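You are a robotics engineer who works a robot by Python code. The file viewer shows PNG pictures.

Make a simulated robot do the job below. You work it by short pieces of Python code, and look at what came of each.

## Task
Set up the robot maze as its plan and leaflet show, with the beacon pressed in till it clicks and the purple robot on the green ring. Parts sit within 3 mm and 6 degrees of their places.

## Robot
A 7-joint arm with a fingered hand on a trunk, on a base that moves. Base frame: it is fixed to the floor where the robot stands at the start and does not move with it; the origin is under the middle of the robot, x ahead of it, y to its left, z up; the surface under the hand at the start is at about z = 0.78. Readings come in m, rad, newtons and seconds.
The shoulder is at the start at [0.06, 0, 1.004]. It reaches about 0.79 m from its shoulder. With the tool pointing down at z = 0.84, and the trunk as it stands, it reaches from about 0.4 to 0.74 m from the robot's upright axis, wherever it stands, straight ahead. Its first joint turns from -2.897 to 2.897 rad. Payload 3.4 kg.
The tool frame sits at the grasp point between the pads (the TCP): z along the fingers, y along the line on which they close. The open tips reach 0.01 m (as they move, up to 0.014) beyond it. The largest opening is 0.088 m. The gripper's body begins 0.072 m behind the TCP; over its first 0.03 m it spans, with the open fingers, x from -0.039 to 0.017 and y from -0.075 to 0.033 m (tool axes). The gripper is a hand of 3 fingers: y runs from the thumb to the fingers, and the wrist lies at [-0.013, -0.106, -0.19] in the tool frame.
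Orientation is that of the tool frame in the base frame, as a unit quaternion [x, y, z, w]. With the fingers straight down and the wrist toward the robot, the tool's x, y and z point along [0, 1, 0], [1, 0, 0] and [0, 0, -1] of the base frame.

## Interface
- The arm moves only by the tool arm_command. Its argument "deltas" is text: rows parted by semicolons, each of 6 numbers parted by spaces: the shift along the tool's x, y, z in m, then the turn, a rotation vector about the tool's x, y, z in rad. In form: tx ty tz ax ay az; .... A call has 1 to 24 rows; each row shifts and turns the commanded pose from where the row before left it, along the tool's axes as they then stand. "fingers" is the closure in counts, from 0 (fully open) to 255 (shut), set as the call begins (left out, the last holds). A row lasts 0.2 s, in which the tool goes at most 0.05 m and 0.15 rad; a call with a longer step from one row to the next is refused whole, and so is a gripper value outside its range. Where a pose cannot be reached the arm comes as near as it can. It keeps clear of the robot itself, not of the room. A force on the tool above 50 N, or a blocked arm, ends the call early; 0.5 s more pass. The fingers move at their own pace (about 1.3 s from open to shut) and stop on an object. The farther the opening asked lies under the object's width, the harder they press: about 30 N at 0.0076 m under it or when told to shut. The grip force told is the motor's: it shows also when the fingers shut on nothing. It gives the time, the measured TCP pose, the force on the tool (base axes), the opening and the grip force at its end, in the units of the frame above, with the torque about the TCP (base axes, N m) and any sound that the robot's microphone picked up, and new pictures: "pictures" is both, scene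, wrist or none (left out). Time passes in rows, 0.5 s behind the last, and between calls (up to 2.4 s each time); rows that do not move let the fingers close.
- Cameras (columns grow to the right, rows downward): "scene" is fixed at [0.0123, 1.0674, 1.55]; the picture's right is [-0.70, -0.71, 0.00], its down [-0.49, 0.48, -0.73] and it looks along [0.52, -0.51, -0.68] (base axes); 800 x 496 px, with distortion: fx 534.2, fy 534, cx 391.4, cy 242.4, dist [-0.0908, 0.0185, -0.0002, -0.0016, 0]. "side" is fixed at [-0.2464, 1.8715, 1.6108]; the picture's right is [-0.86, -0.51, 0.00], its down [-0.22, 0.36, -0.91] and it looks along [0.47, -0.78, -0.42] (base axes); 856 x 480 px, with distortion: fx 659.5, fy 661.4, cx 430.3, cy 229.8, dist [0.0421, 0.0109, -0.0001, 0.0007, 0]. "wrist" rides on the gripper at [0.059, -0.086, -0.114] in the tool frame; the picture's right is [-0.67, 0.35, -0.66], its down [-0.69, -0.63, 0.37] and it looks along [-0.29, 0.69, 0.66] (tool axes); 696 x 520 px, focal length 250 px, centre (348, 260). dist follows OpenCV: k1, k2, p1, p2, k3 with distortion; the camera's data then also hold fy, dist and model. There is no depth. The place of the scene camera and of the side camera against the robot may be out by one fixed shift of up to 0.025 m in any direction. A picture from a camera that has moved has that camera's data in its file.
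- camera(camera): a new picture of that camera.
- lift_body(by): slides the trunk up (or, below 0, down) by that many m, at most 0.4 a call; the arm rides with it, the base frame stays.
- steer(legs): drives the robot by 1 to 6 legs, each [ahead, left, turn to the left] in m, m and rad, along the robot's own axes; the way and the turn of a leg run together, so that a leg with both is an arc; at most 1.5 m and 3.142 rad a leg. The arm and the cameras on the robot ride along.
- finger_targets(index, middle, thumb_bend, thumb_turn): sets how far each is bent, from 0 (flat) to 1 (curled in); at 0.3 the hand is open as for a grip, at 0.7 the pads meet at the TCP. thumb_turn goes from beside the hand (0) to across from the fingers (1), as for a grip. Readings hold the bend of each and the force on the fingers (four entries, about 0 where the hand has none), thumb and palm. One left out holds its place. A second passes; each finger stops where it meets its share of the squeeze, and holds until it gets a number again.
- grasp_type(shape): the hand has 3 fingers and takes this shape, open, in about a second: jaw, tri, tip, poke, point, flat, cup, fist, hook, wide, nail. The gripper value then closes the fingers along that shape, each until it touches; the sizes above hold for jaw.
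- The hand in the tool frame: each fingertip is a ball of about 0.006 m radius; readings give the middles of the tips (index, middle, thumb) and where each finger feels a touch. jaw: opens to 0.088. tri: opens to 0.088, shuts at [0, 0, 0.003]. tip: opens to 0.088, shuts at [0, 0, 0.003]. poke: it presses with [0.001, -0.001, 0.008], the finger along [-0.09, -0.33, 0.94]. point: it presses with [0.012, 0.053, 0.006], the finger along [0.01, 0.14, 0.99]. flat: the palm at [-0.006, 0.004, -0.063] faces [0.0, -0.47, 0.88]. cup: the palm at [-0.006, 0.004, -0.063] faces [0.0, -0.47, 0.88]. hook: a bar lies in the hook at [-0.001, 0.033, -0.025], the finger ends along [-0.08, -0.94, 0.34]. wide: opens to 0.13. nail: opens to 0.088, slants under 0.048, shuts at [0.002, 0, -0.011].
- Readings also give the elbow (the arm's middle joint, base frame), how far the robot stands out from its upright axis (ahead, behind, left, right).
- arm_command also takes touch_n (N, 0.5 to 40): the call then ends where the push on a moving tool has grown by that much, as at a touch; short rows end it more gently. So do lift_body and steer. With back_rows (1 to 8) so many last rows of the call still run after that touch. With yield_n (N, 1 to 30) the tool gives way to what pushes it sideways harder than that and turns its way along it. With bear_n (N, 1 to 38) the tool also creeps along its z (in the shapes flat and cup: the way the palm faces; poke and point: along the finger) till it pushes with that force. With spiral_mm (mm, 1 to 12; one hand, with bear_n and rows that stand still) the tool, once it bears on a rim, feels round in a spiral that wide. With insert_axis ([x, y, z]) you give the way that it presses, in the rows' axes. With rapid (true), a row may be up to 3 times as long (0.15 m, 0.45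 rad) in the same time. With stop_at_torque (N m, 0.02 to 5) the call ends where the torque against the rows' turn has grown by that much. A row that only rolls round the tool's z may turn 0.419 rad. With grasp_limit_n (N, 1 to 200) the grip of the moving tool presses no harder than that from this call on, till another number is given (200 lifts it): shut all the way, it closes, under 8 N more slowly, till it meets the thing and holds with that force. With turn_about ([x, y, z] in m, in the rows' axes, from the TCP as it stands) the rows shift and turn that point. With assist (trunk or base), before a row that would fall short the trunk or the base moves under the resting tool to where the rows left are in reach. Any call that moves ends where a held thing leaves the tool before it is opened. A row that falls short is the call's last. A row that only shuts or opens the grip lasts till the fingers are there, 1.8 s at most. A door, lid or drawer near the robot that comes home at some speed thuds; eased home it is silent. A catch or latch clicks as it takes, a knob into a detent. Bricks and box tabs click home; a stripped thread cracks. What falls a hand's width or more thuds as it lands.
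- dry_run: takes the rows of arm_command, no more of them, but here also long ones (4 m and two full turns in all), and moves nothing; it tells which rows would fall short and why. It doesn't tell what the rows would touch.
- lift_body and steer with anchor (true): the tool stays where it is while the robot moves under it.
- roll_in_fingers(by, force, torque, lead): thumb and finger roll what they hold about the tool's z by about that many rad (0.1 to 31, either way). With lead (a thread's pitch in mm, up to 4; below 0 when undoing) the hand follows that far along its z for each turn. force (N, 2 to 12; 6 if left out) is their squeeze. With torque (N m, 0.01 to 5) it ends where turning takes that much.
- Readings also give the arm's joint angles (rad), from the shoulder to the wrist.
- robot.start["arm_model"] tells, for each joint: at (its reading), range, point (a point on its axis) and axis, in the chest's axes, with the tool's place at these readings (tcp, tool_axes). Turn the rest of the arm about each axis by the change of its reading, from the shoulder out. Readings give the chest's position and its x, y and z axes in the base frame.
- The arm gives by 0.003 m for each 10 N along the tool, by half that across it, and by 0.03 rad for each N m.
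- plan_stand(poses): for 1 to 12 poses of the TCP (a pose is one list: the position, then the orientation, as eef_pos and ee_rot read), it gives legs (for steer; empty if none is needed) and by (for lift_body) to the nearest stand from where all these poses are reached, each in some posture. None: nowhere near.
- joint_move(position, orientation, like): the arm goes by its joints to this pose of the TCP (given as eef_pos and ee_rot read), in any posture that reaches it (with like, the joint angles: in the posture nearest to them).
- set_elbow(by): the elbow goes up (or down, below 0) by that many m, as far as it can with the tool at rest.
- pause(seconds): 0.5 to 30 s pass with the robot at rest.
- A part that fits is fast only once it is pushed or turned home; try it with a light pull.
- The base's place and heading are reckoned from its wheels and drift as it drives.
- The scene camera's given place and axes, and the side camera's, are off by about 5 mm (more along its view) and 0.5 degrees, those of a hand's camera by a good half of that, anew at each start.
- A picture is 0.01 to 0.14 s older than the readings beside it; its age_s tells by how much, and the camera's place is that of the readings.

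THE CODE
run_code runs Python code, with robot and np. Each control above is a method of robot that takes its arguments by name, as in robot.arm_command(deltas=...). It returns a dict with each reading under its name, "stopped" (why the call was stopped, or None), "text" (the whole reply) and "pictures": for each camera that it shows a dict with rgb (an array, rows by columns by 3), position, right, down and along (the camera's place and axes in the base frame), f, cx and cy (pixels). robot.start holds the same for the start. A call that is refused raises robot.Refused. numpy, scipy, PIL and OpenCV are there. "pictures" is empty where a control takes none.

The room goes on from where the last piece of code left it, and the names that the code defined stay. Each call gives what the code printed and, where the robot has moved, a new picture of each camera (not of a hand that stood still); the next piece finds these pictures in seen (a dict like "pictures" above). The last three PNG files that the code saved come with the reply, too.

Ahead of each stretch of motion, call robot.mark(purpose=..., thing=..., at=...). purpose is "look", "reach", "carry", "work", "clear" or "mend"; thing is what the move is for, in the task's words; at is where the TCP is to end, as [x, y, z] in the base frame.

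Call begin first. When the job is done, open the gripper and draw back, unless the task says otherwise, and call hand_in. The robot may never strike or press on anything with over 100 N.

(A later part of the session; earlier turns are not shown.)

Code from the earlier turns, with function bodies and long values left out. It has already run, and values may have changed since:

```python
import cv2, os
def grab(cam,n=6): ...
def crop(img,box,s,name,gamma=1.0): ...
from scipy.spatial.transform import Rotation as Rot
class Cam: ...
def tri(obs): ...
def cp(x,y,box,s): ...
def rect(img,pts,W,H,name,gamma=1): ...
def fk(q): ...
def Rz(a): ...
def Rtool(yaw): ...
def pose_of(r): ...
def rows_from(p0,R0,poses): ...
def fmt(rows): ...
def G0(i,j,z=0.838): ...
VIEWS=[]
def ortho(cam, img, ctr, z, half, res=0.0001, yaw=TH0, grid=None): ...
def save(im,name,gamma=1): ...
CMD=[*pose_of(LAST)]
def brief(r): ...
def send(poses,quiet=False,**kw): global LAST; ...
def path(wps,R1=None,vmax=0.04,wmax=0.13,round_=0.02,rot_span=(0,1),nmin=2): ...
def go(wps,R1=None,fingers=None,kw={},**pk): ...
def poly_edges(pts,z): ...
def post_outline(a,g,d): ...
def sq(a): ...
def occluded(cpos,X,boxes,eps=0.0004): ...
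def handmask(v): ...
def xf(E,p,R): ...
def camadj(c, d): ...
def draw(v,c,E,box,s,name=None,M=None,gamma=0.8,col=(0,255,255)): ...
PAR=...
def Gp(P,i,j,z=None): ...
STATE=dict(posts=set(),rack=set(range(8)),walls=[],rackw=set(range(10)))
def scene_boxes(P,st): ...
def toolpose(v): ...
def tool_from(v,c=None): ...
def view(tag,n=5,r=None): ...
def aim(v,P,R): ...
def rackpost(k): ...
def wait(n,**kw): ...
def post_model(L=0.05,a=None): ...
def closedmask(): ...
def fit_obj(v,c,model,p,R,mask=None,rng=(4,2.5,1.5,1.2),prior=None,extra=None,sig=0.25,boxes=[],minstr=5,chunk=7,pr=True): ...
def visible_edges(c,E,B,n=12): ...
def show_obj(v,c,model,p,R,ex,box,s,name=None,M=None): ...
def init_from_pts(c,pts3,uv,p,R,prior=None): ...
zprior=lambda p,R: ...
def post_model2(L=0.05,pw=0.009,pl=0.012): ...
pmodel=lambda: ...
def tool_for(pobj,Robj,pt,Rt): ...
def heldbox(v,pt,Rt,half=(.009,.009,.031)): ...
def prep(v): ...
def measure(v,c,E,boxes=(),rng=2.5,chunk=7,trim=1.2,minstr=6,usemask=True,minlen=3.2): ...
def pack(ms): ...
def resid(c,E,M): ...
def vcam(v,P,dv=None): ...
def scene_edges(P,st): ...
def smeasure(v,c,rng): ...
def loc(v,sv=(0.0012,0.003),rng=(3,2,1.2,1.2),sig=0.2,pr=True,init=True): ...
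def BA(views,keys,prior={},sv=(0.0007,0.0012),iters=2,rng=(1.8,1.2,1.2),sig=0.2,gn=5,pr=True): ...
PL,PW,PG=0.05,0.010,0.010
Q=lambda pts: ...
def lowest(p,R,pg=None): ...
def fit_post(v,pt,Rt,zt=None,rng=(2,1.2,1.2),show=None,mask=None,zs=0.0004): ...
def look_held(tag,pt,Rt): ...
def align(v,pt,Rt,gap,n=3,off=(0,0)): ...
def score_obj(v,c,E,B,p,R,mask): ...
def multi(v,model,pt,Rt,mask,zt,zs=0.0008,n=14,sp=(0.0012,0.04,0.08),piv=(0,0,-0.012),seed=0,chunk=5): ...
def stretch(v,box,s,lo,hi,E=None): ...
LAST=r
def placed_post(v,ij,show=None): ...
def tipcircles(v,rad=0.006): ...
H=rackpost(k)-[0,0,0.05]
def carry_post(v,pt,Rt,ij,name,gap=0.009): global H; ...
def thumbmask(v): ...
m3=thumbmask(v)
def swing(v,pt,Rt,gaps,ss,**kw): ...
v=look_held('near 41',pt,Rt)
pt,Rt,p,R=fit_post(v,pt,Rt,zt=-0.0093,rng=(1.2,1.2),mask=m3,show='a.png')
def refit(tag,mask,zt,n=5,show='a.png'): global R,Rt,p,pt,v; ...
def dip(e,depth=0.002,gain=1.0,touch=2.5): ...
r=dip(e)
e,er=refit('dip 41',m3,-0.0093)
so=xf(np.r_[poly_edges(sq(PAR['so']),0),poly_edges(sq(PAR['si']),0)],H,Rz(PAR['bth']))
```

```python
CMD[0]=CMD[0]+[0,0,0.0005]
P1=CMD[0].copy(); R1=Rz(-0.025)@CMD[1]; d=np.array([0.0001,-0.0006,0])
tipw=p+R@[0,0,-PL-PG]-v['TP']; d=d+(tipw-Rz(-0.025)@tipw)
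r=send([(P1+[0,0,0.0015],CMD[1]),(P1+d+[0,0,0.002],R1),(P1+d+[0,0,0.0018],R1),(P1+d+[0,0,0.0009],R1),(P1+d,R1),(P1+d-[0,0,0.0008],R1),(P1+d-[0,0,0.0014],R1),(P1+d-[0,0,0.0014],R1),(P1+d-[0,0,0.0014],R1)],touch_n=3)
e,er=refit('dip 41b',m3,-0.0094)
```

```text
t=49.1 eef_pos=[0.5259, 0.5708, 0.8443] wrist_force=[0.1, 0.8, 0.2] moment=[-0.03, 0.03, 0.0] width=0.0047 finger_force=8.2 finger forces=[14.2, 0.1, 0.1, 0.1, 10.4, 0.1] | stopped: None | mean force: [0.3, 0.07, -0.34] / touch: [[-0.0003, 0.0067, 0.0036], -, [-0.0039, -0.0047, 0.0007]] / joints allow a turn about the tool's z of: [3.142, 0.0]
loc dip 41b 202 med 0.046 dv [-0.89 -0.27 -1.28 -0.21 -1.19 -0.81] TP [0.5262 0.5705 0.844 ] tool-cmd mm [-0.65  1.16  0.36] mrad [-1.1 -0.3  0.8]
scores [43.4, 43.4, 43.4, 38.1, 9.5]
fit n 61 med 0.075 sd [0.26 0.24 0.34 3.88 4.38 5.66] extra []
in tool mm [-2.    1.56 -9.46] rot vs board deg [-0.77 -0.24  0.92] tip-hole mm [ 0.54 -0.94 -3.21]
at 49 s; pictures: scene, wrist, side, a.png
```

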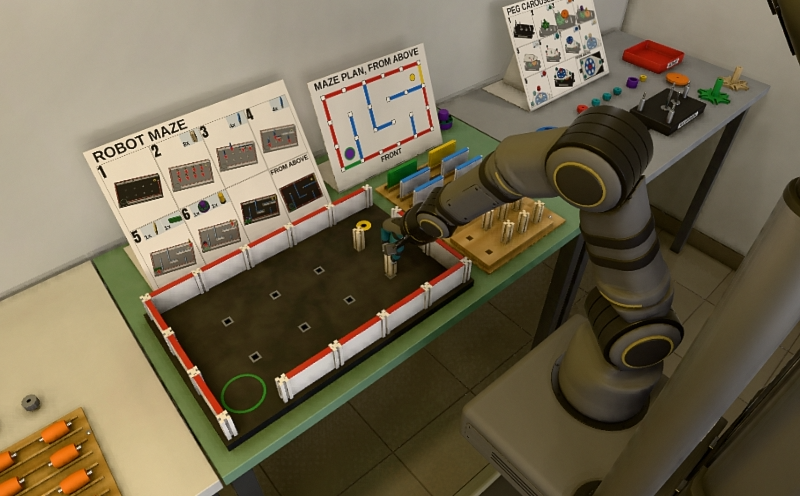

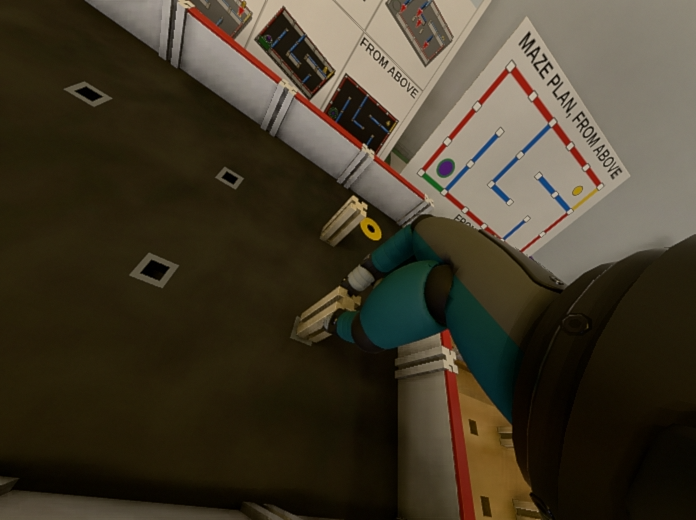

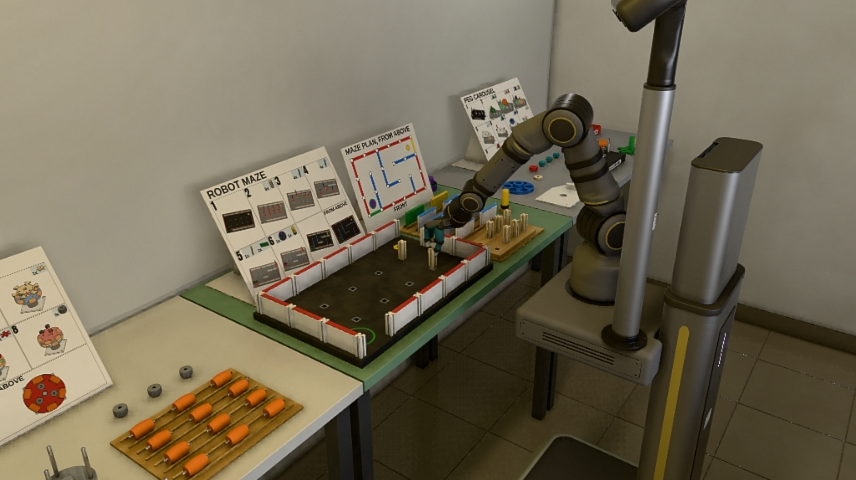

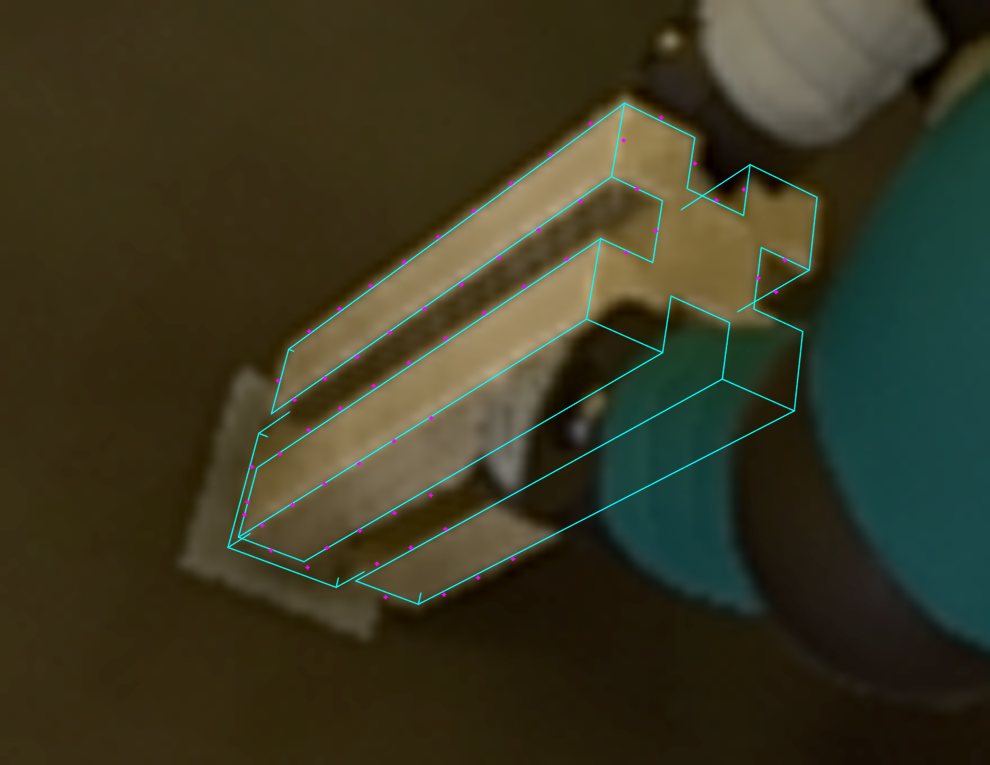

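```python
def home(e,extra=0.0015,touch=4):
    P1=CMD[0].copy(); D=PG+e[2]+extra
    ds=[D*s for s in (0.15,0.42,0.68,0.86,0.95,1,1,1)]
    return send([(P1-[0,0,d],CMD[1]) for d in ds],touch_n=touch)
r=home(e,extra=0.002)
e,er=refit('home 41',m3,-0.0094)
fit_post(v,pt,Rt,rng=(1.2,1.2),mask=m3)
print('seated top in tool',v['TR'].T@(Gp(PAR,4,1,PAR['zt'])-v['TP'])*1e3)
```

```text
t=50.9 eef_pos=[0.526, 0.5721, 0.8362] wrist_force=[0.5, -0.5, 1.2] moment=[-0.01, 0.01, 0.0] width=0.0047 finger_force=8.1 finger forces=[14.1, 0.1, 0.1, 0.0, 10.5, 0.1] | stopped: None | mean force: [0.48, 0.13, 0.81] / touch: [[0.0003, 0.0059, 0.0049], -, [-0.0038, -0.0047, 0.0012]] / joints allow a turn about the tool's z of: [3.142, 0.0]
loc home 41 202 med 0.057 dv [-0.2   0.05  0.86 -0.81 -0.6  -0.03] TP [0.5264 0.5709 0.8362] tool-cmd mm [-0.43  1.58  1.38] mrad [-1.  -0.4  0.8]
scores [46.5, 46.5, 46.5, 46.5, 7.5]
fit n 60 med 0.043 sd [0.25 0.23 0.34 3.11 3.71 5.54] extra []
in tool mm [-1.97  1.44 -9.57] rot vs board deg [-1.13 -0.48  1.14] tip-hole mm [  0.89  -0.85 -10.87]
fit n 59 med 0.049 sd [0.42 0.38 0.59 3.73 4.71 5.63] extra []
in tool mm [ -1.76   1.08 -10.  ] rot vs board deg [-1.24 -0.63  1.1 ] tip-hole mm [  0.74  -0.69 -10.42]
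seated top in tool [ -2.3052   1.2203 -10.3713]
at 51 s; pictures: scene, wrist, side, a.png
```

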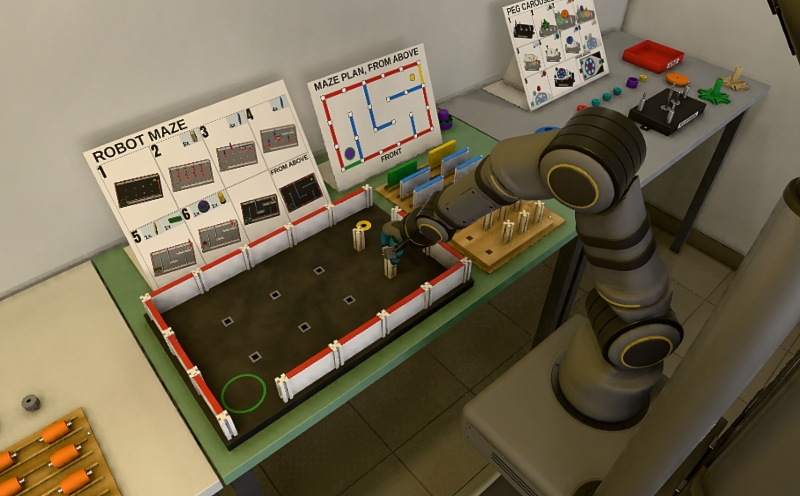

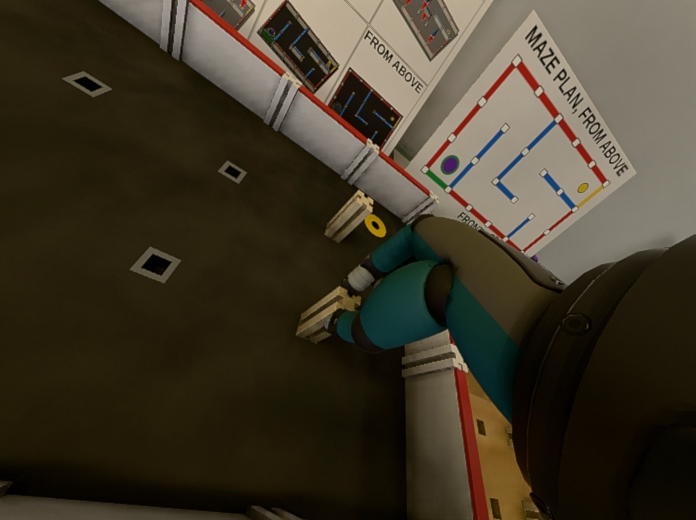

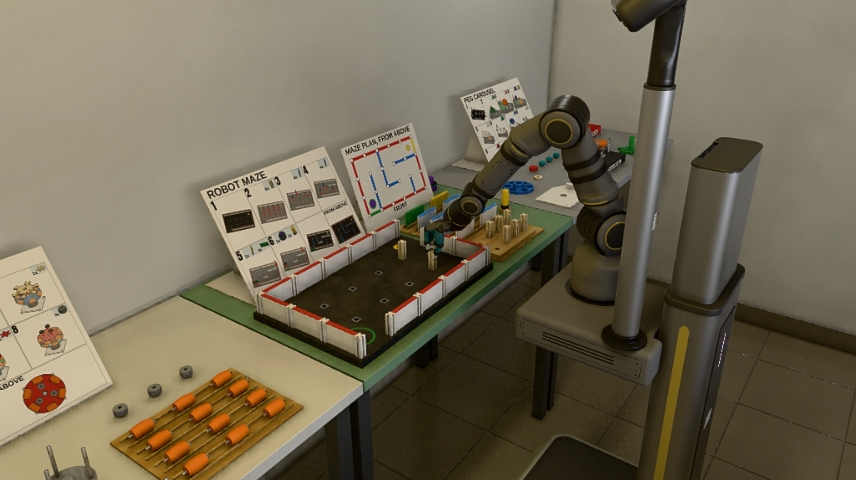

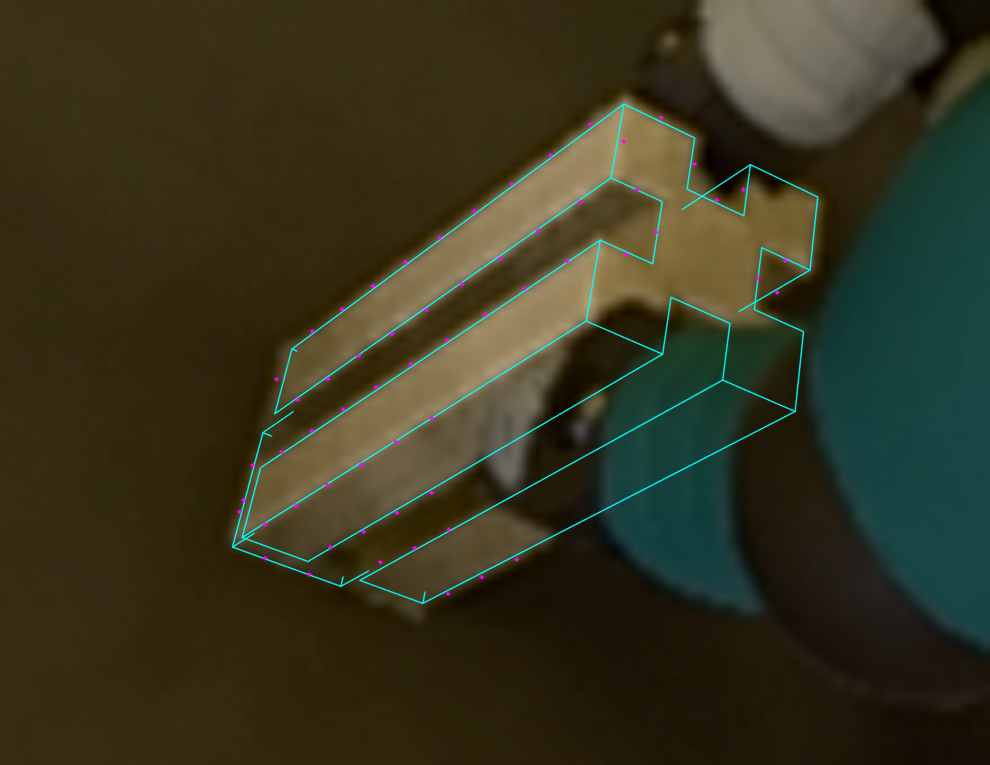

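```python
GOFF=np.array([-0.0015,0.0008,-0.009])
def release_to(ij,k,oldname,name):
    global v,r
    STATE['posts'].add(ij)
    Pg=rackpost(k)-Rtool(PAR['bth'])@GOFF
    P1=CMD[0].copy(); R1=CMD[1].copy()
    robot.mark(purpose='clear',thing=oldname,at=[P1[0],P1[1],0.88])
    Pc=Pg+np.array([0.001,0,0.022])
    ps=[(P1,R1)]+path([np.r_[P1[:2],0.895],np.r_[Pc[:2],0.895],Pc],Rtool(PAR['bth']),round_=0.025,rot_span=(0.15,0.8),vmax=0.042)
    n=next(i for i,(p_,_) in enumerate(ps) if p_[2]>0.875)+1
    r=send(ps,fingers=168)
    robot.mark(purpose='reach',thing=name,at=Pg.tolist())
    v=view('above r%d'%k); loc(v)
def pick_post(k,limit=8):
    global v,r,pt,Rt,ZT
    Rg=Rtool(PAR['bth']); Pg=rackpost(k)-Rg@GOFF
    Pc,Rc=aim(v,Pg,Rg)
    r=go([Pc],Rc,vmax=0.012)
    v=view('at r%d'%k); loc(v); q=v['TR'].T@(rackpost(k)-v['TP']); print('post in tool',q*1e3)
    d=v['TR']@((q-GOFF)*[1,1,0]); assert np.linalg.norm(d)<0.004
    r=send([(CMD[0]+0.8*d,CMD[1])]*3,fingers=255,grasp_limit_n=limit)
    STATE['rack'].discard(k); print(r['fingertips'])
    pt,Rt=GOFF.copy(),v['TR'].T@Rz(PAR['bth']); ZT=q[2]-0.0009
    v=look_held('grip r%d'%k,pt,Rt)
    pt,Rt=multi(v,lambda:post_model(),pt,Rt,m3,q[2]-0.0005,n=8)
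    print('in hand',np.round(pt*1e3,2),np.round(np.degrees(Rot.from_matrix(v['TR']@Rt@Rz(PAR['bth']).T).as_rotvec()),2))
release_to((4,1),5,'second post','third post')
placed_post(v,(4,1)); placed_post(v,(4,2))
pick_post(5)
show_obj(v,vcam(v,PAR),lambda:post_model(),v['TP']+v['TR']@pt,v['TR']@Rt,[],(270,275,380,360),9,'a.png');
```

```text
t=55.1 eef_pos=[0.4261, 0.3331, 0.8605] wrist_force=[0.2, 0.6, 0.3] moment=[0.01, 0.01, 0.01] width=0.0311 finger_force=0.0 finger forces=[0.1, 0.0, 0.0, 0.0, 0.0, 0.1] | stopped: None | joints allow a turn about the tool's z of: [0.349, -3.142]
loc above r5 150 med 0.068 dv [-0.94 -0.29  0.13  0.3  -0.04 -0.57] TP [0.426  0.3329 0.8601] tool-cmd mm [-0.44  1.63  0.96] mrad [-1.3 -6.5  1.8]
post (4, 1) n 51 top off mm [-0.35 -0.63 -0.36] rot [ 0.24 -0.15  0.32]
post (4, 2) n 47 top off mm [-2.24 -1.73  0.01] rot [ 1.68 -2.95  0.78]
t=56.2 eef_pos=[0.4264, 0.3306, 0.8365] wrist_force=[-1.1, 0.5, -0.1] moment=[0.0, -0.03, 0.04] width=0.0311 finger_force=0.1 finger forces=[0.0, 0.0, 0.0, 0.1, 0.1, 0.0] | stopped: None | joints allow a turn about the tool's z of: [0.349, -3.316]
loc at r5 154 med 0.106 dv [-1.13  0.27  0.59  0.8   1.42 -1.29] TP [0.4251 0.3302 0.8361] tool-cmd mm [-0.77  0.54 -0.16] mrad [ 3.2 -7.4  3.4]
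post in tool [ -0.3423   1.0487 -10.1149]
t=57.9 eef_pos=[0.4254, 0.3304, 0.8372] wrist_force=[0.4, -0.3, -0.3] moment=[0.01, 0.0, -0.01] width=0.0069 finger_force=4.1 finger forces=[5.3, 0.0, 0.0, 0.1, 5.7, 0.1] | stopped: None | mean force: [0.38, 0.47, 0.23] / touch: [[-0.0005, 0.0032, 0.0011], -, [0.0009, -0.0117, 0.0005]] / joints allow a turn about the tool's z of: [0.349, -3.316]
[[0.0005, 0.0049, 0.0023], [-0.007, -0.004, -0.0447], [0.0012, -0.012, 0.0023]]
loc grip r5 143 med 0.057 dv [-1.07 -0.52  0.24  0.49  2.28  0.78] TP [0.4255 0.3312 0.8367] tool-cmd mm [-0.71  0.65  0.51] mrad [ 2.2 -7.9  2.8]
scores [34.2, 34.2, 34.1, 10.6, 9.4, 8.4]
in hand [ -0.82  -6.27 -10.71] [-1.73 -7.36 -3.53]
at 58 s; pictures: scene, wrist, side, a.png
```

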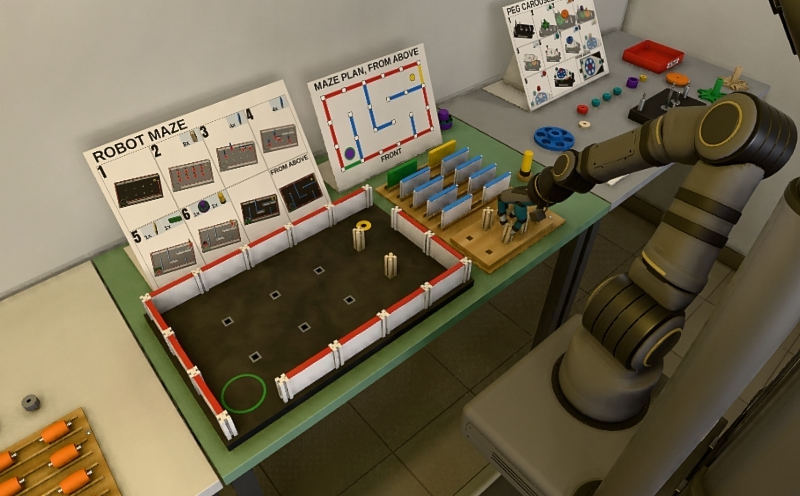

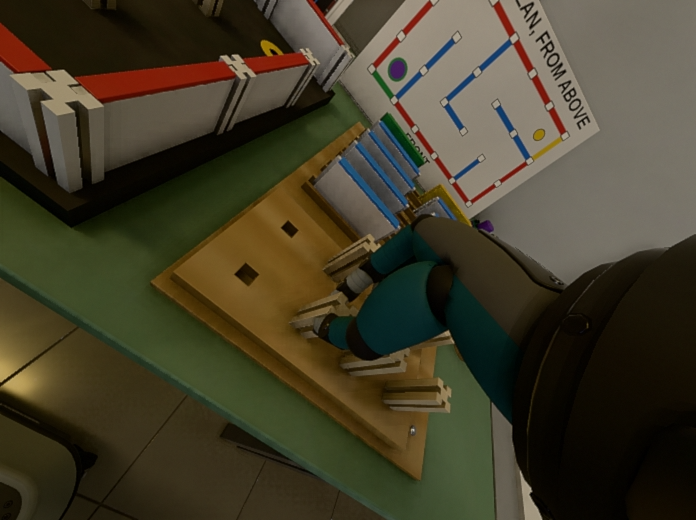

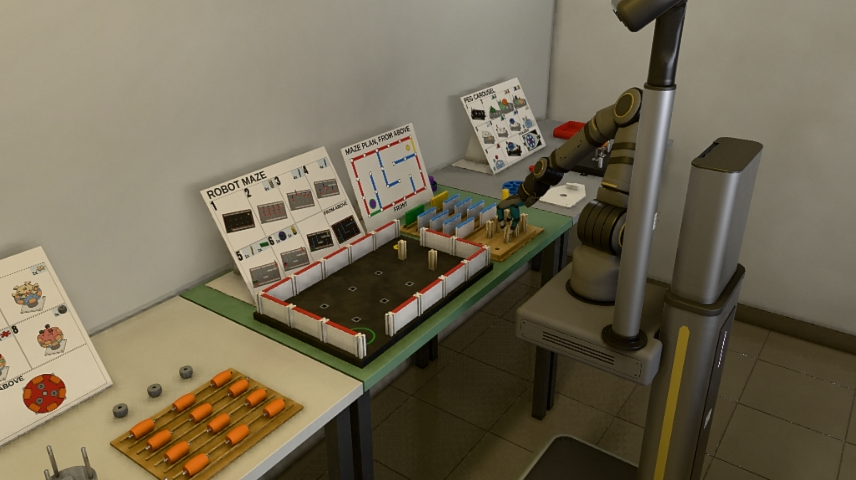

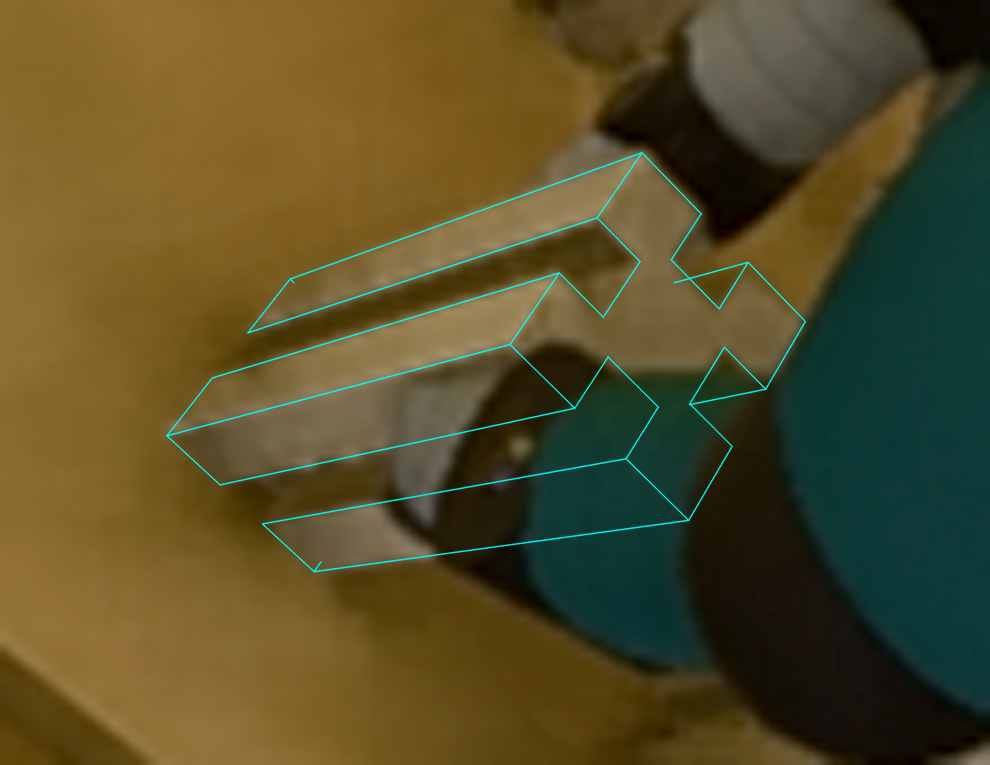

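```python
print(LAST['joint angles'],LAST['elbow'])
def carry_post(ij,name,gap=0.011):
    global H,r
    H=Gp(PAR,*ij)
    robot.mark(purpose='carry',thing=name,at=[H[0],H[1],0.837])
    P1=CMD[0].copy(); R1=CMD[1].copy(); ax=(v['TR']@Rt)[:,2]
    Rc=Rtool(PAR['bth']); Pc=H+[0,0,PL+PG+gap]-Rc@np.array([-0.0015,0,ZT])+np.array([0.001,-0.0005,0.0])
    ps=[(P1,R1)]+[(P1+ax*dz,R1) for dz in (0.004,0.013)]
    CMD[0]=ps[-1][0]
    ps+=path([np.r_[CMD[0][:2],0.926],np.r_[Pc[:2],0.926],Pc],Rc,round_=0.022,rot_span=(0.15,0.75),vmax=0.042)[1:]
    CMD[0]=P1
    r=send(ps); print(r['fingertips'],r['joint angles'])
def automask(v):
    """thumb and palm: teal or dark pixels near the hand, plus the thumb's tip"""
    f=v['fl']; m=np.zeros((520,696),np.uint8)
    teal=(f[...,1]>f[...,0]*1.25+3)&(f[...,2]>f[...,0]*1.15); teal[:285]=0; teal[:,:322]=0; teal[375:]=0
    n,lab,st,_=cv2.connectedComponentsWithStats(teal.astype(np.uint8))
    for i in range(1,n):
        if st[i,4]<60: continue
        ys,xs=np.where(lab==i); pts=np.c_[xs,ys]
        left=pts[xs<=xs.min()+14]
        if xs.min()<345:
            pts2=np.r_[left,left+[-13,-3],left+[-8,-5],left+[-13,1]]; cv2.fillPoly(m,[cv2.convexHull(pts2.astype(np.int32))],1)
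        m[lab==i]=1
    m=cv2.morphologyEx(m,cv2.MORPH_CLOSE,cv2.getStructuringElement(cv2.MORPH_ELLIPSE,(17,17)))
    return cv2.dilate(m,np.ones((3,3),np.uint8))
def refit(tag,n=5,sp=(0.0012,0.04,0.08),show='a.png'):
    global v,pt,Rt,p,R,MK
    v=look_held(tag,pt,Rt); MK=automask(v)
    pt,Rt=multi(v,pmodel,pt,Rt,MK,ZT,n=n,sp=sp)
    fit_post(v,pt,Rt,rng=(1.2,1.2),mask=MK)
    pt,Rt,p,R=fit_post(v,pt,Rt,zt=ZT,rng=(1.2,1.2),mask=MK,show=show)
    return (p+R@[0,0,-PL-PG]-H), Rot.from_matrix(R@Rz(PAR['bth']).T).as_rotvec()
carry_post((3,2),'third post')
e,er=refit('hover 32',n=30,sp=(0.002,0.07,0.14))
im=v['img'].copy(); im[MK>0]=(im[MK>0]*0.5+[100,0,0]).astype(np.uint8); crop(im,(270,275,380,360),6,'b.png')
```

```text
[-1.388, -0.478, -1.988, 2.269, -0.005, 0.171, -0.759] [0.0921, 0.404, 1.2315]
t=62.7 eef_pos=[0.6353, 0.6628, 0.8577] wrist_force=[0.1, -0.8, -0.7] moment=[-0.03, 0.04, -0.01] width=0.002 finger_force=8.2 finger forces=[13.2, 0.1, 0.0, 0.0, 23.0, 0.0] | stopped: None | touch: [[-0.0001, 0.0003, 0.0029], -, [-0.0002, -0.0108, 0.0001]] / joints allow a turn about the tool's z of: [1.396, -1.745]
[[0.0014, 0.0029, 0.0029], [-0.0072, -0.0025, -0.0495], [-0.0003, -0.0108, 0.0016]] [-1.0, 0.792, -0.883, 1.607, 0.803, 0.431, -0.175]
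loc hover 32 178 med 0.035 dv [-1.32 -0.15  1.03  0.76  1.58 -0.59] TP [0.6352 0.6623 0.8569] tool-cmd mm [0.23 2.6  0.5 ] mrad [3.7 0.  1.7]
scores [35.2, 35.2, 35.2, 35.0, 35.0, 35.0]
fit n 54 med 0.095 sd [0.49 0.37 0.64 3.25 4.5  6.6 ] extra []
in tool mm [-0.26 -5.94 -9.74] rot vs board deg [-4.1  -5.72 -2.05] tip-hole mm [ 1.31 -0.61 10.68]
fit n 54 med 0.124 sd [0.27 0.21 0.34 2.7  3.07 6.52] extra []
in tool mm [  0.23  -6.7  -10.7 ] rot vs board deg [-4.28 -6.04 -2.21] tip-hole mm [ 0.91 -0.27 11.69]
at 63 s; pictures: scene, wrist, side, a.png, b.png
```

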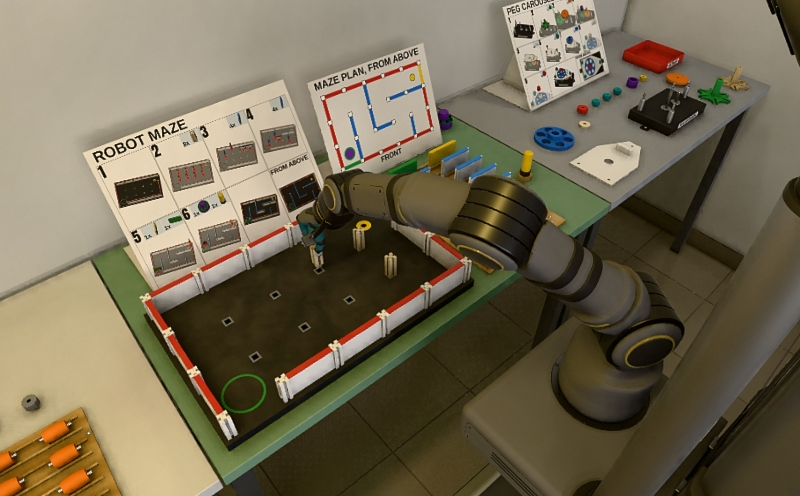

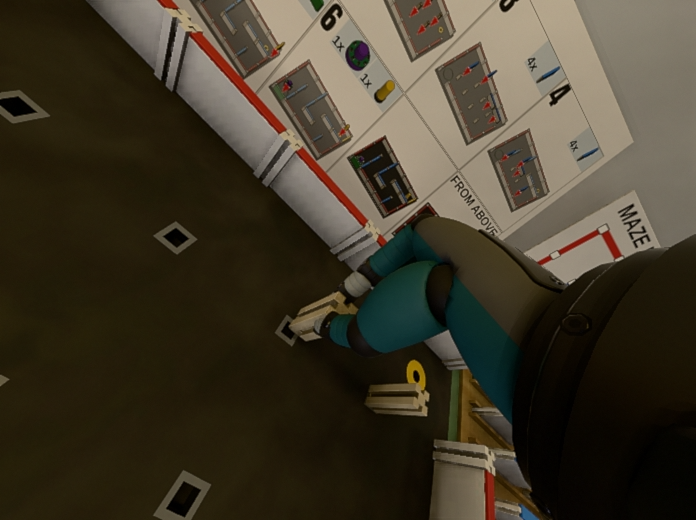

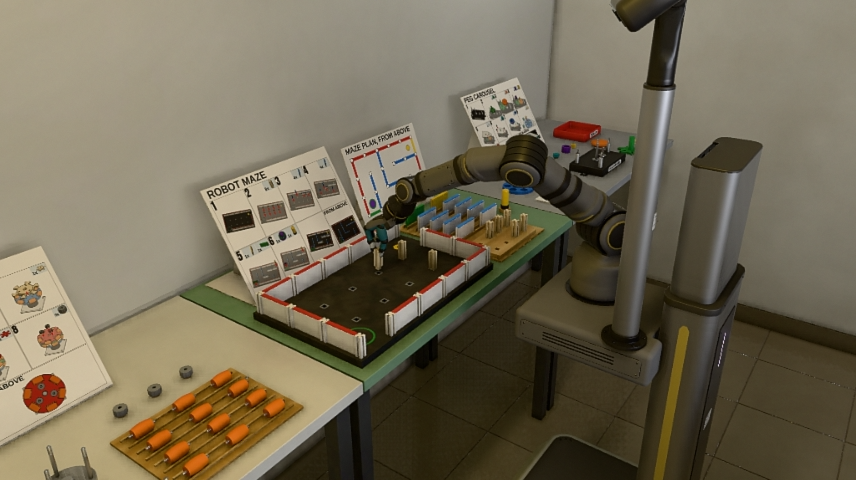

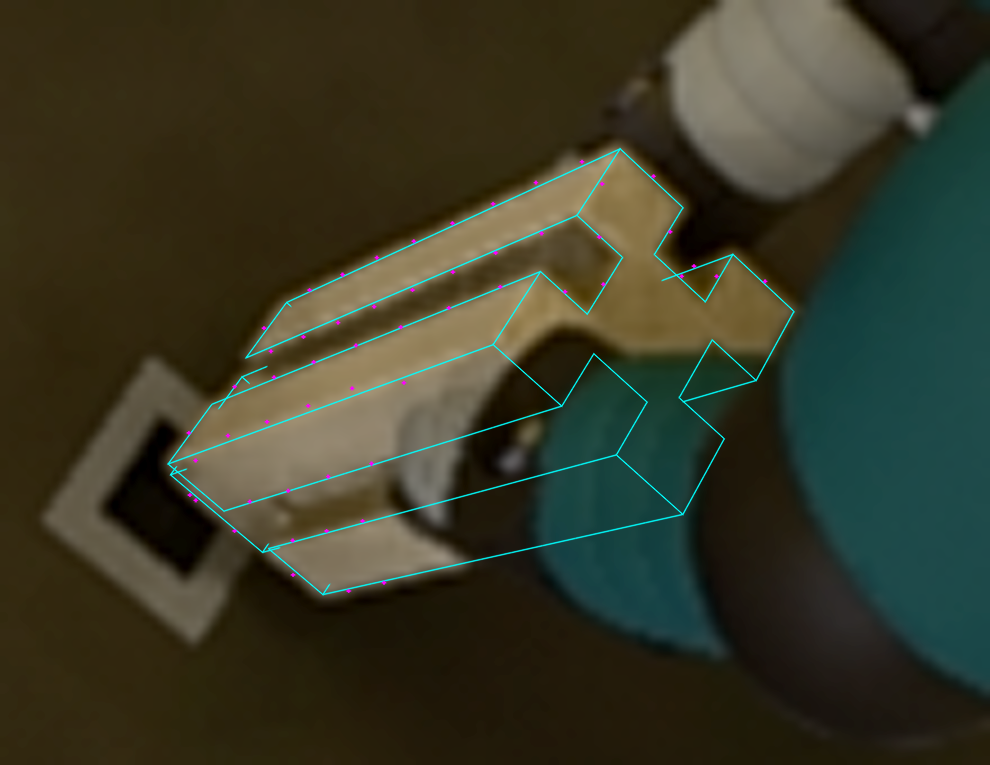

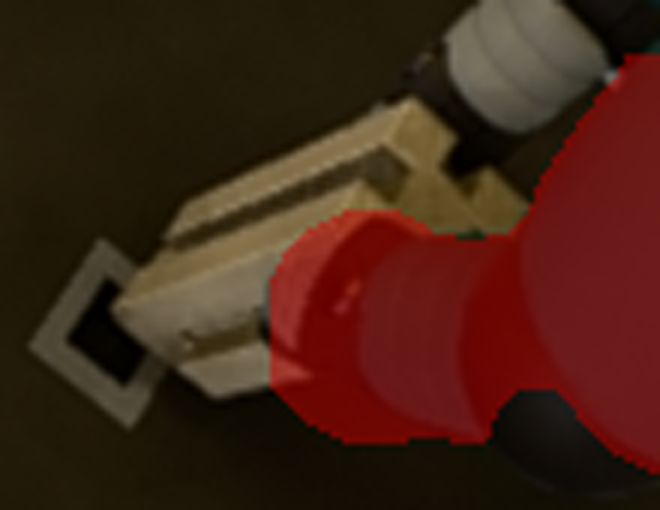

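```python
ZT=-0.0104
pt,Rt,p,R=fit_post(v,pt,Rt,zt=ZT,rng=(1.2,1.2),mask=MK)
r=swing(v,pt,Rt,[.010,.008,.006,.004,.002],[.15,.5,.85,1,1]); print(r['fingertips'],r['joint angles'])
e,er=refit('mouth 32')
```

```text
fit n 54 med 0.105 sd [0.27 0.21 0.34 2.68 3.1  6.45] extra []
in tool mm [ -0.    -6.33 -10.24] rot vs board deg [-4.2  -5.89 -2.13] tip-hole mm [ 1.11 -0.44 11.2 ]
t=64.2 eef_pos=[0.6365, 0.6566, 0.8486] wrist_force=[-0.4, 0.6, -0.5] moment=[-0.01, 0.02, 0.02] width=0.002 finger_force=7.5 finger forces=[13.3, 0.1, 0.0, 0.0, 22.8, 0.0] | stopped: None | touch: [[-0.0002, 0.0013, 0.0024], -, [0.0, -0.0111, 0.0009]] / joints allow a turn about the tool's z of: [1.396, -1.571]
[[0.0014, 0.0029, 0.0029], [-0.0072, -0.0025, -0.0495], [-0.0003, -0.0108, 0.0016]] [-0.867, 0.817, -0.817, 1.513, 0.876, 0.578, -0.279]
loc mouth 32 189 med 0.034 dv [-0.22 -0.27 -0.3  -1.07  1.15 -0.59] TP [0.6374 0.6572 0.848 ] tool-cmd mm [-1.49  0.59  0.95] mrad [0.7 0.1 3.6]
scores [34.0, 34.0, 34.0, 26.8, 9.9]
fit n 54 med 0.084 sd [0.46 0.32 0.74 3.5  4.81 6.92] extra []
in tool mm [-0.34 -5.92 -9.68] rot vs board deg [ 0.3   0.03 -0.24] tip-hole mm [-1.42 -1.98  1.83]
fit n 54 med 0.089 sd [0.24 0.18 0.38 2.86 3.21 6.68] extra []
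in tool mm [ -0.06  -6.37 -10.23] rot vs board deg [ 0.19 -0.16 -0.33] tip-hole mm [-1.59 -1.84  2.45]
at 64 s; pictures: scene, wrist, side, a.png
```

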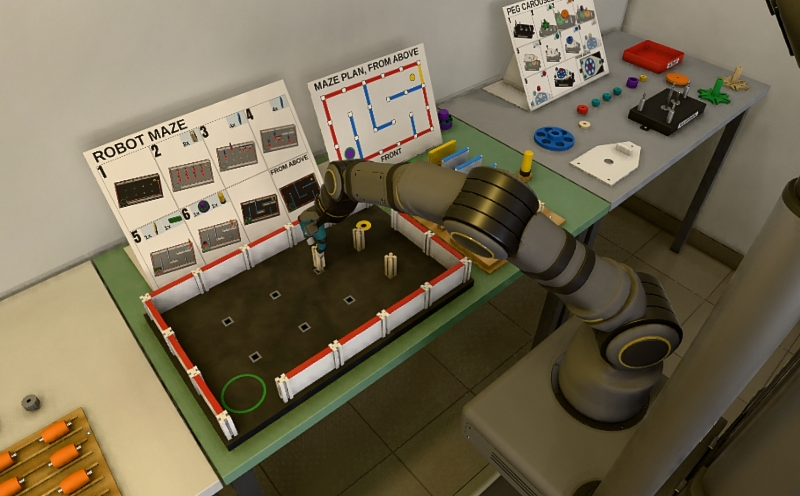

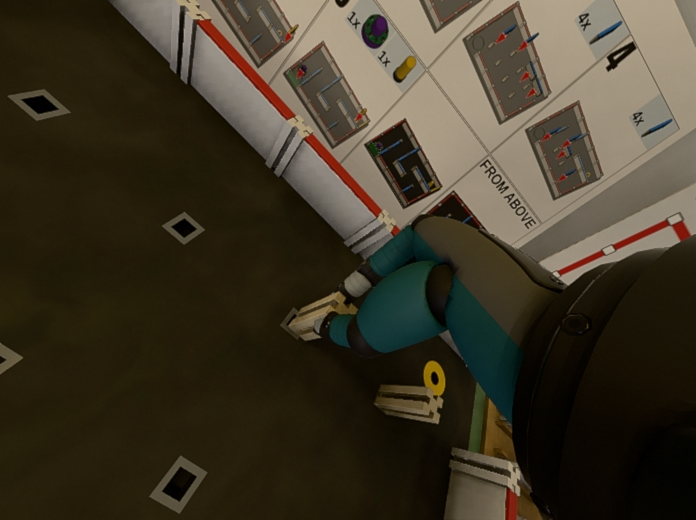

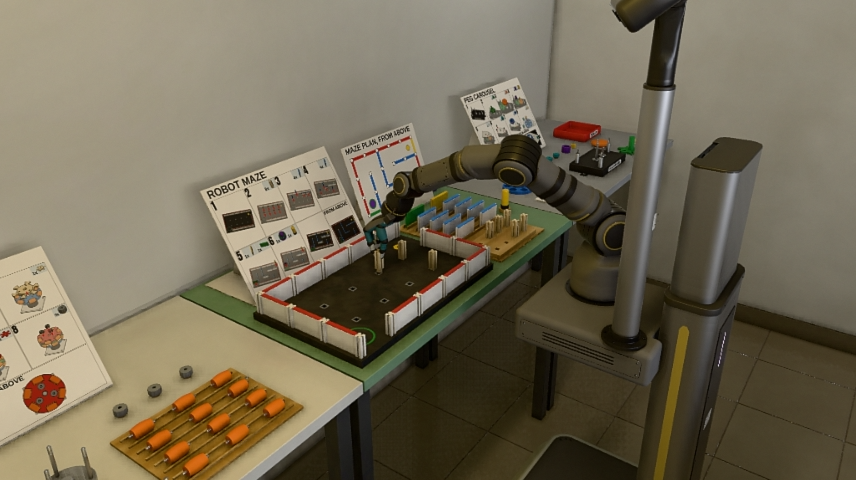

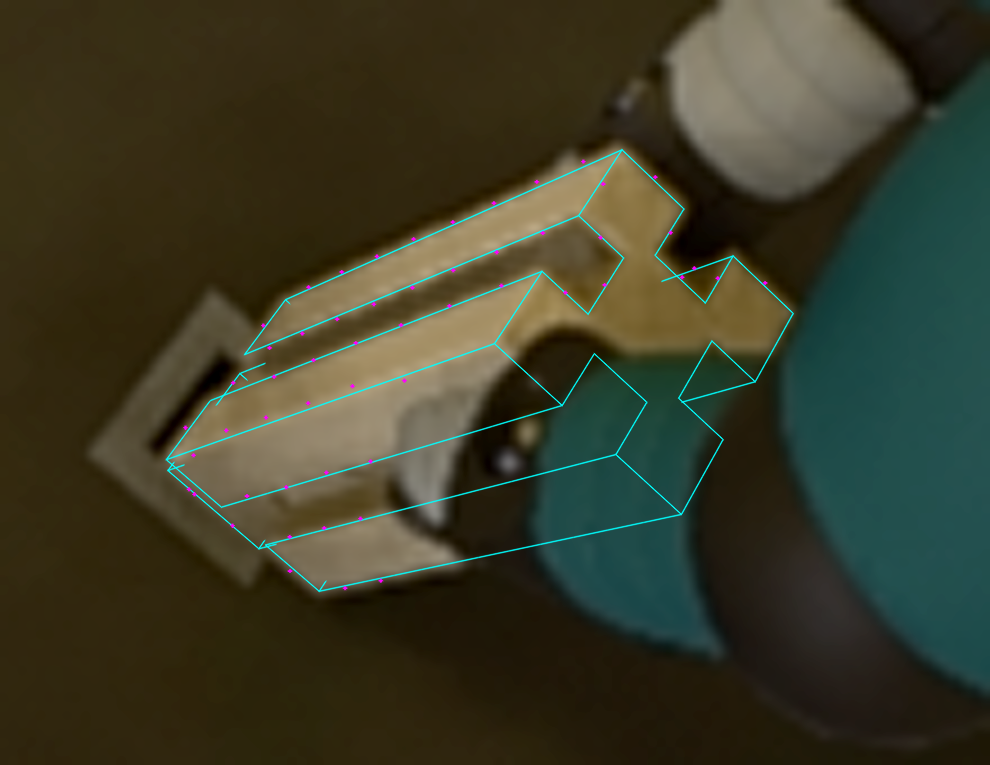

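```python
AIM=np.array([0.00015,-0.00015,0])
def nudge(e,gap=0.001,gain=1.0):
    d=-(e-AIM)*gain; d[2]=min(0,gap-e[2])
    return send([(CMD[0]+d*[.8,.8,.4],CMD[1]),(CMD[0]+d,CMD[1])])
r=nudge(e,0.0012)
e,er=refit('mouth 32b',n=2)
```

```text
t=65.0 eef_pos=[0.6392, 0.6593, 0.8479] wrist_force=[-0.8, 0.2, 0.8] moment=[0.0, -0.01, 0.0] width=0.002 finger_force=7.0 finger forces=[13.2, 0.1, 0.0, 0.0, 22.8, 0.0] | stopped: None | touch: [[0.0003, 0.0011, 0.0023], -, [0.0003, -0.0111, 0.0]] / joints allow a turn about the tool's z of: [1.396, -1.571]
loc mouth 32b 179 med 0.029 dv [-0.71 -0.89  0.02 -0.1   0.02 -0.98] TP [0.6394 0.6583 0.8471] tool-cmd mm [-1.27  0.03  1.32] mrad [ 0.7 -0.1  3.3]
scores [33.7, 33.7]
fit n 54 med 0.103 sd [0.47 0.33 0.76 3.49 4.77 7.07] extra []
in tool mm [-0.38 -5.82 -9.56] rot vs board deg [ 0.28  0.05 -0.37] tip-hole mm [ 0.6  -0.91  0.82]
fit n 54 med 0.122 sd [0.25 0.18 0.38 2.88 3.12 6.8 ] extra []
in tool mm [ -0.04  -6.37 -10.22] rot vs board deg [ 0.15 -0.18 -0.49] tip-hole mm [ 0.39 -0.74  1.56]
at 65 s; pictures: scene, wrist, side, a.png
```

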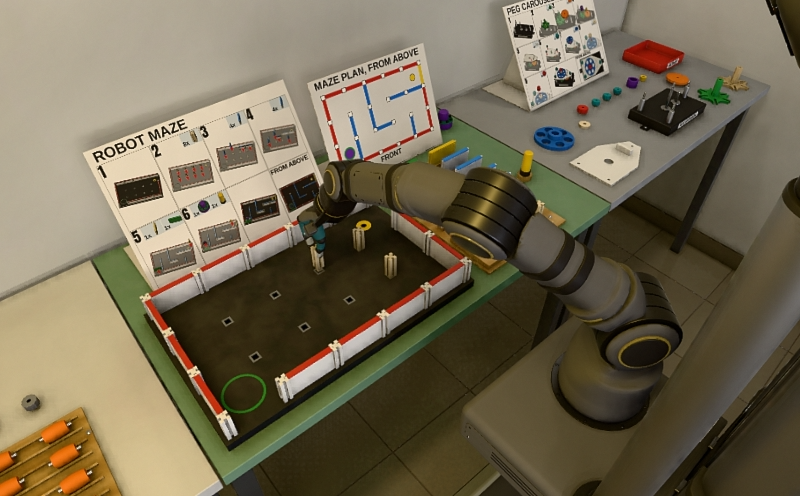

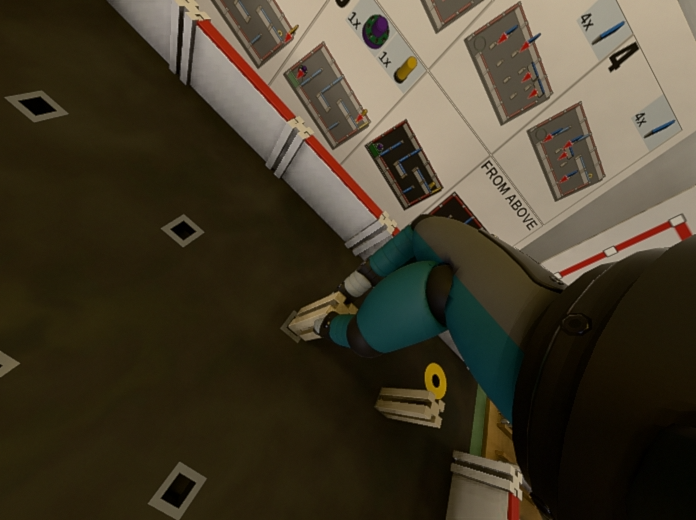

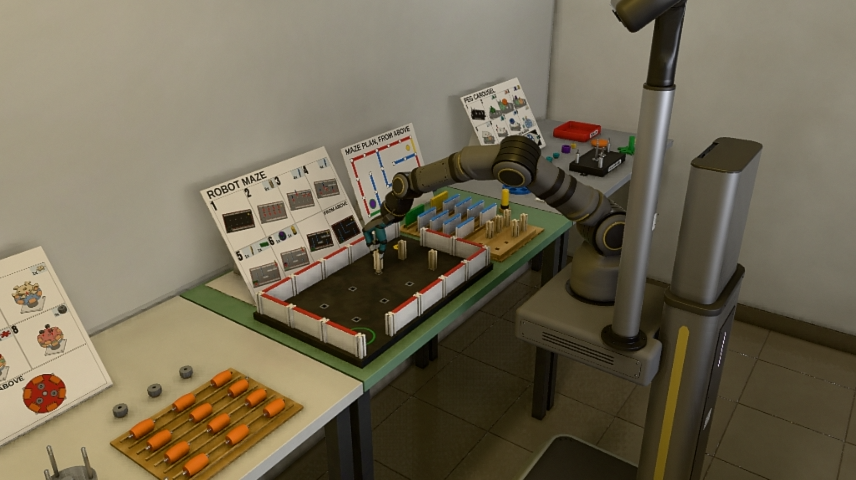

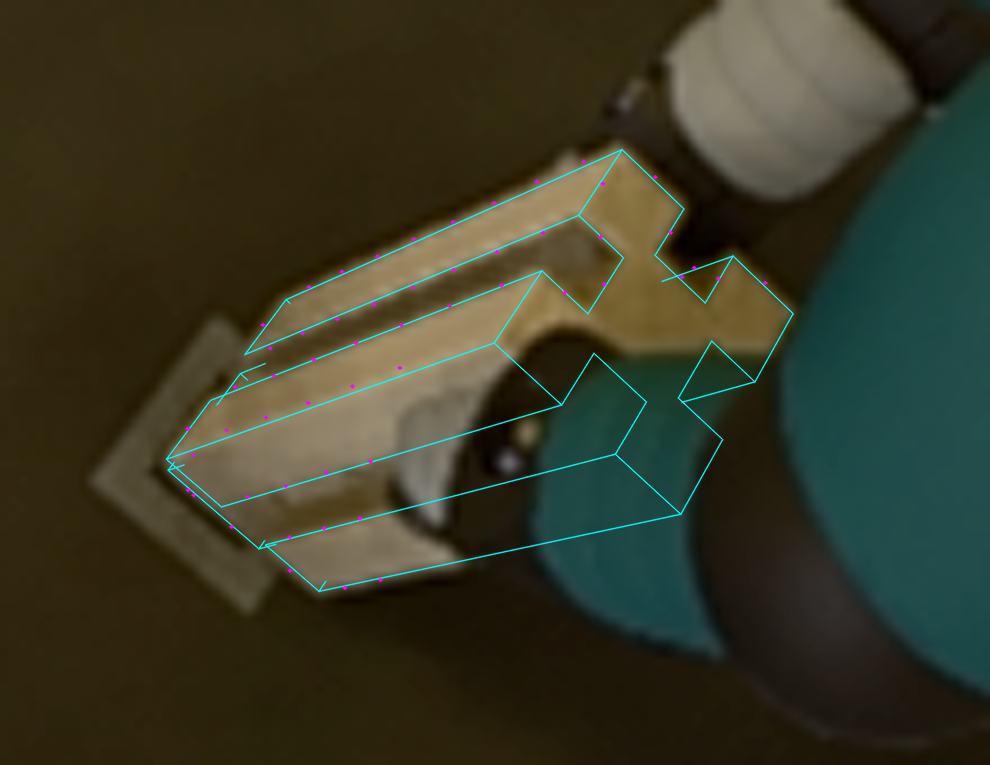

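```python
def insert(e,gain=1.0,touch=2.5,end=0.0112):
    Pc=CMD[0]-gain*(e-AIM)*[1,1,0]; z0=e[2]
    zs=[max(z0-0.0006,0.0009),0.0003,-0.0004,-0.0011,-0.0018,-0.0026,-0.0036,-0.0055,-0.008,-0.0100,-end,-end,-end]
    return send([(Pc+[0,0,min(z,z0)-z0],CMD[1]) for z in zs],touch_n=touch)
r=insert(e)
e,er=refit('in 32',n=3)
print('seated top in tool',v['TR'].T@(H+[0,0,0.05]-v['TP'])*1e3)
```

```text
t=66.5 eef_pos=[0.6391, 0.6594, 0.8456] wrist_force=[0.6, 0.8, 1.4] moment=[0.0, 0.03, -0.01] width=0.0039 finger_force=7.8 finger forces=[13.7, 0.0, 0.1, 0.0, 25.2, 0.1] | stopped: stopped in row 5: the force on the tool changed by as much as was asked; the commanded pose now lies on the row's line, as far along as the tool got | touch: [[0.0004, 0.0018, 0.003], -, [0.001, -0.0105, 0.0008]] / joints allow a turn about the tool's z of: [1.396, -1.571] / stopped in row 5: the force on the tool changed by as much as was asked; the commanded pose now lies on the row's line, as far along as the tool got
loc in 32 172 med 0.030 dv [ 1.65 -0.89  1.03  0.67  0.09 -1.47] TP [0.6396 0.6592 0.8458] tool-cmd mm [-0.75  0.36 12.72] mrad [0.7 0.2 3.4]
scores [34.2, 34.2, 13.7]
fit n 53 med 0.084 sd [0.47 0.33 0.76 3.65 4.59 7.03] extra []
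in tool mm [-0.35 -5.61 -9.95] rot vs board deg [ 1.78 -0.5  -3.33] tip-hole mm [ 1.77  1.56 -0.14]
fit n 53 med 0.093 sd [0.25 0.18 0.38 2.91 3.14 6.84] extra []
in tool mm [ -0.17  -5.9  -10.3 ] rot vs board deg [ 1.71 -0.62 -3.39] tip-hole mm [1.66 1.65 0.25]
seated top in tool [-0.7759 -5.7539 -0.0548]
at 67 s; pictures: scene, wrist, side, a.png
```

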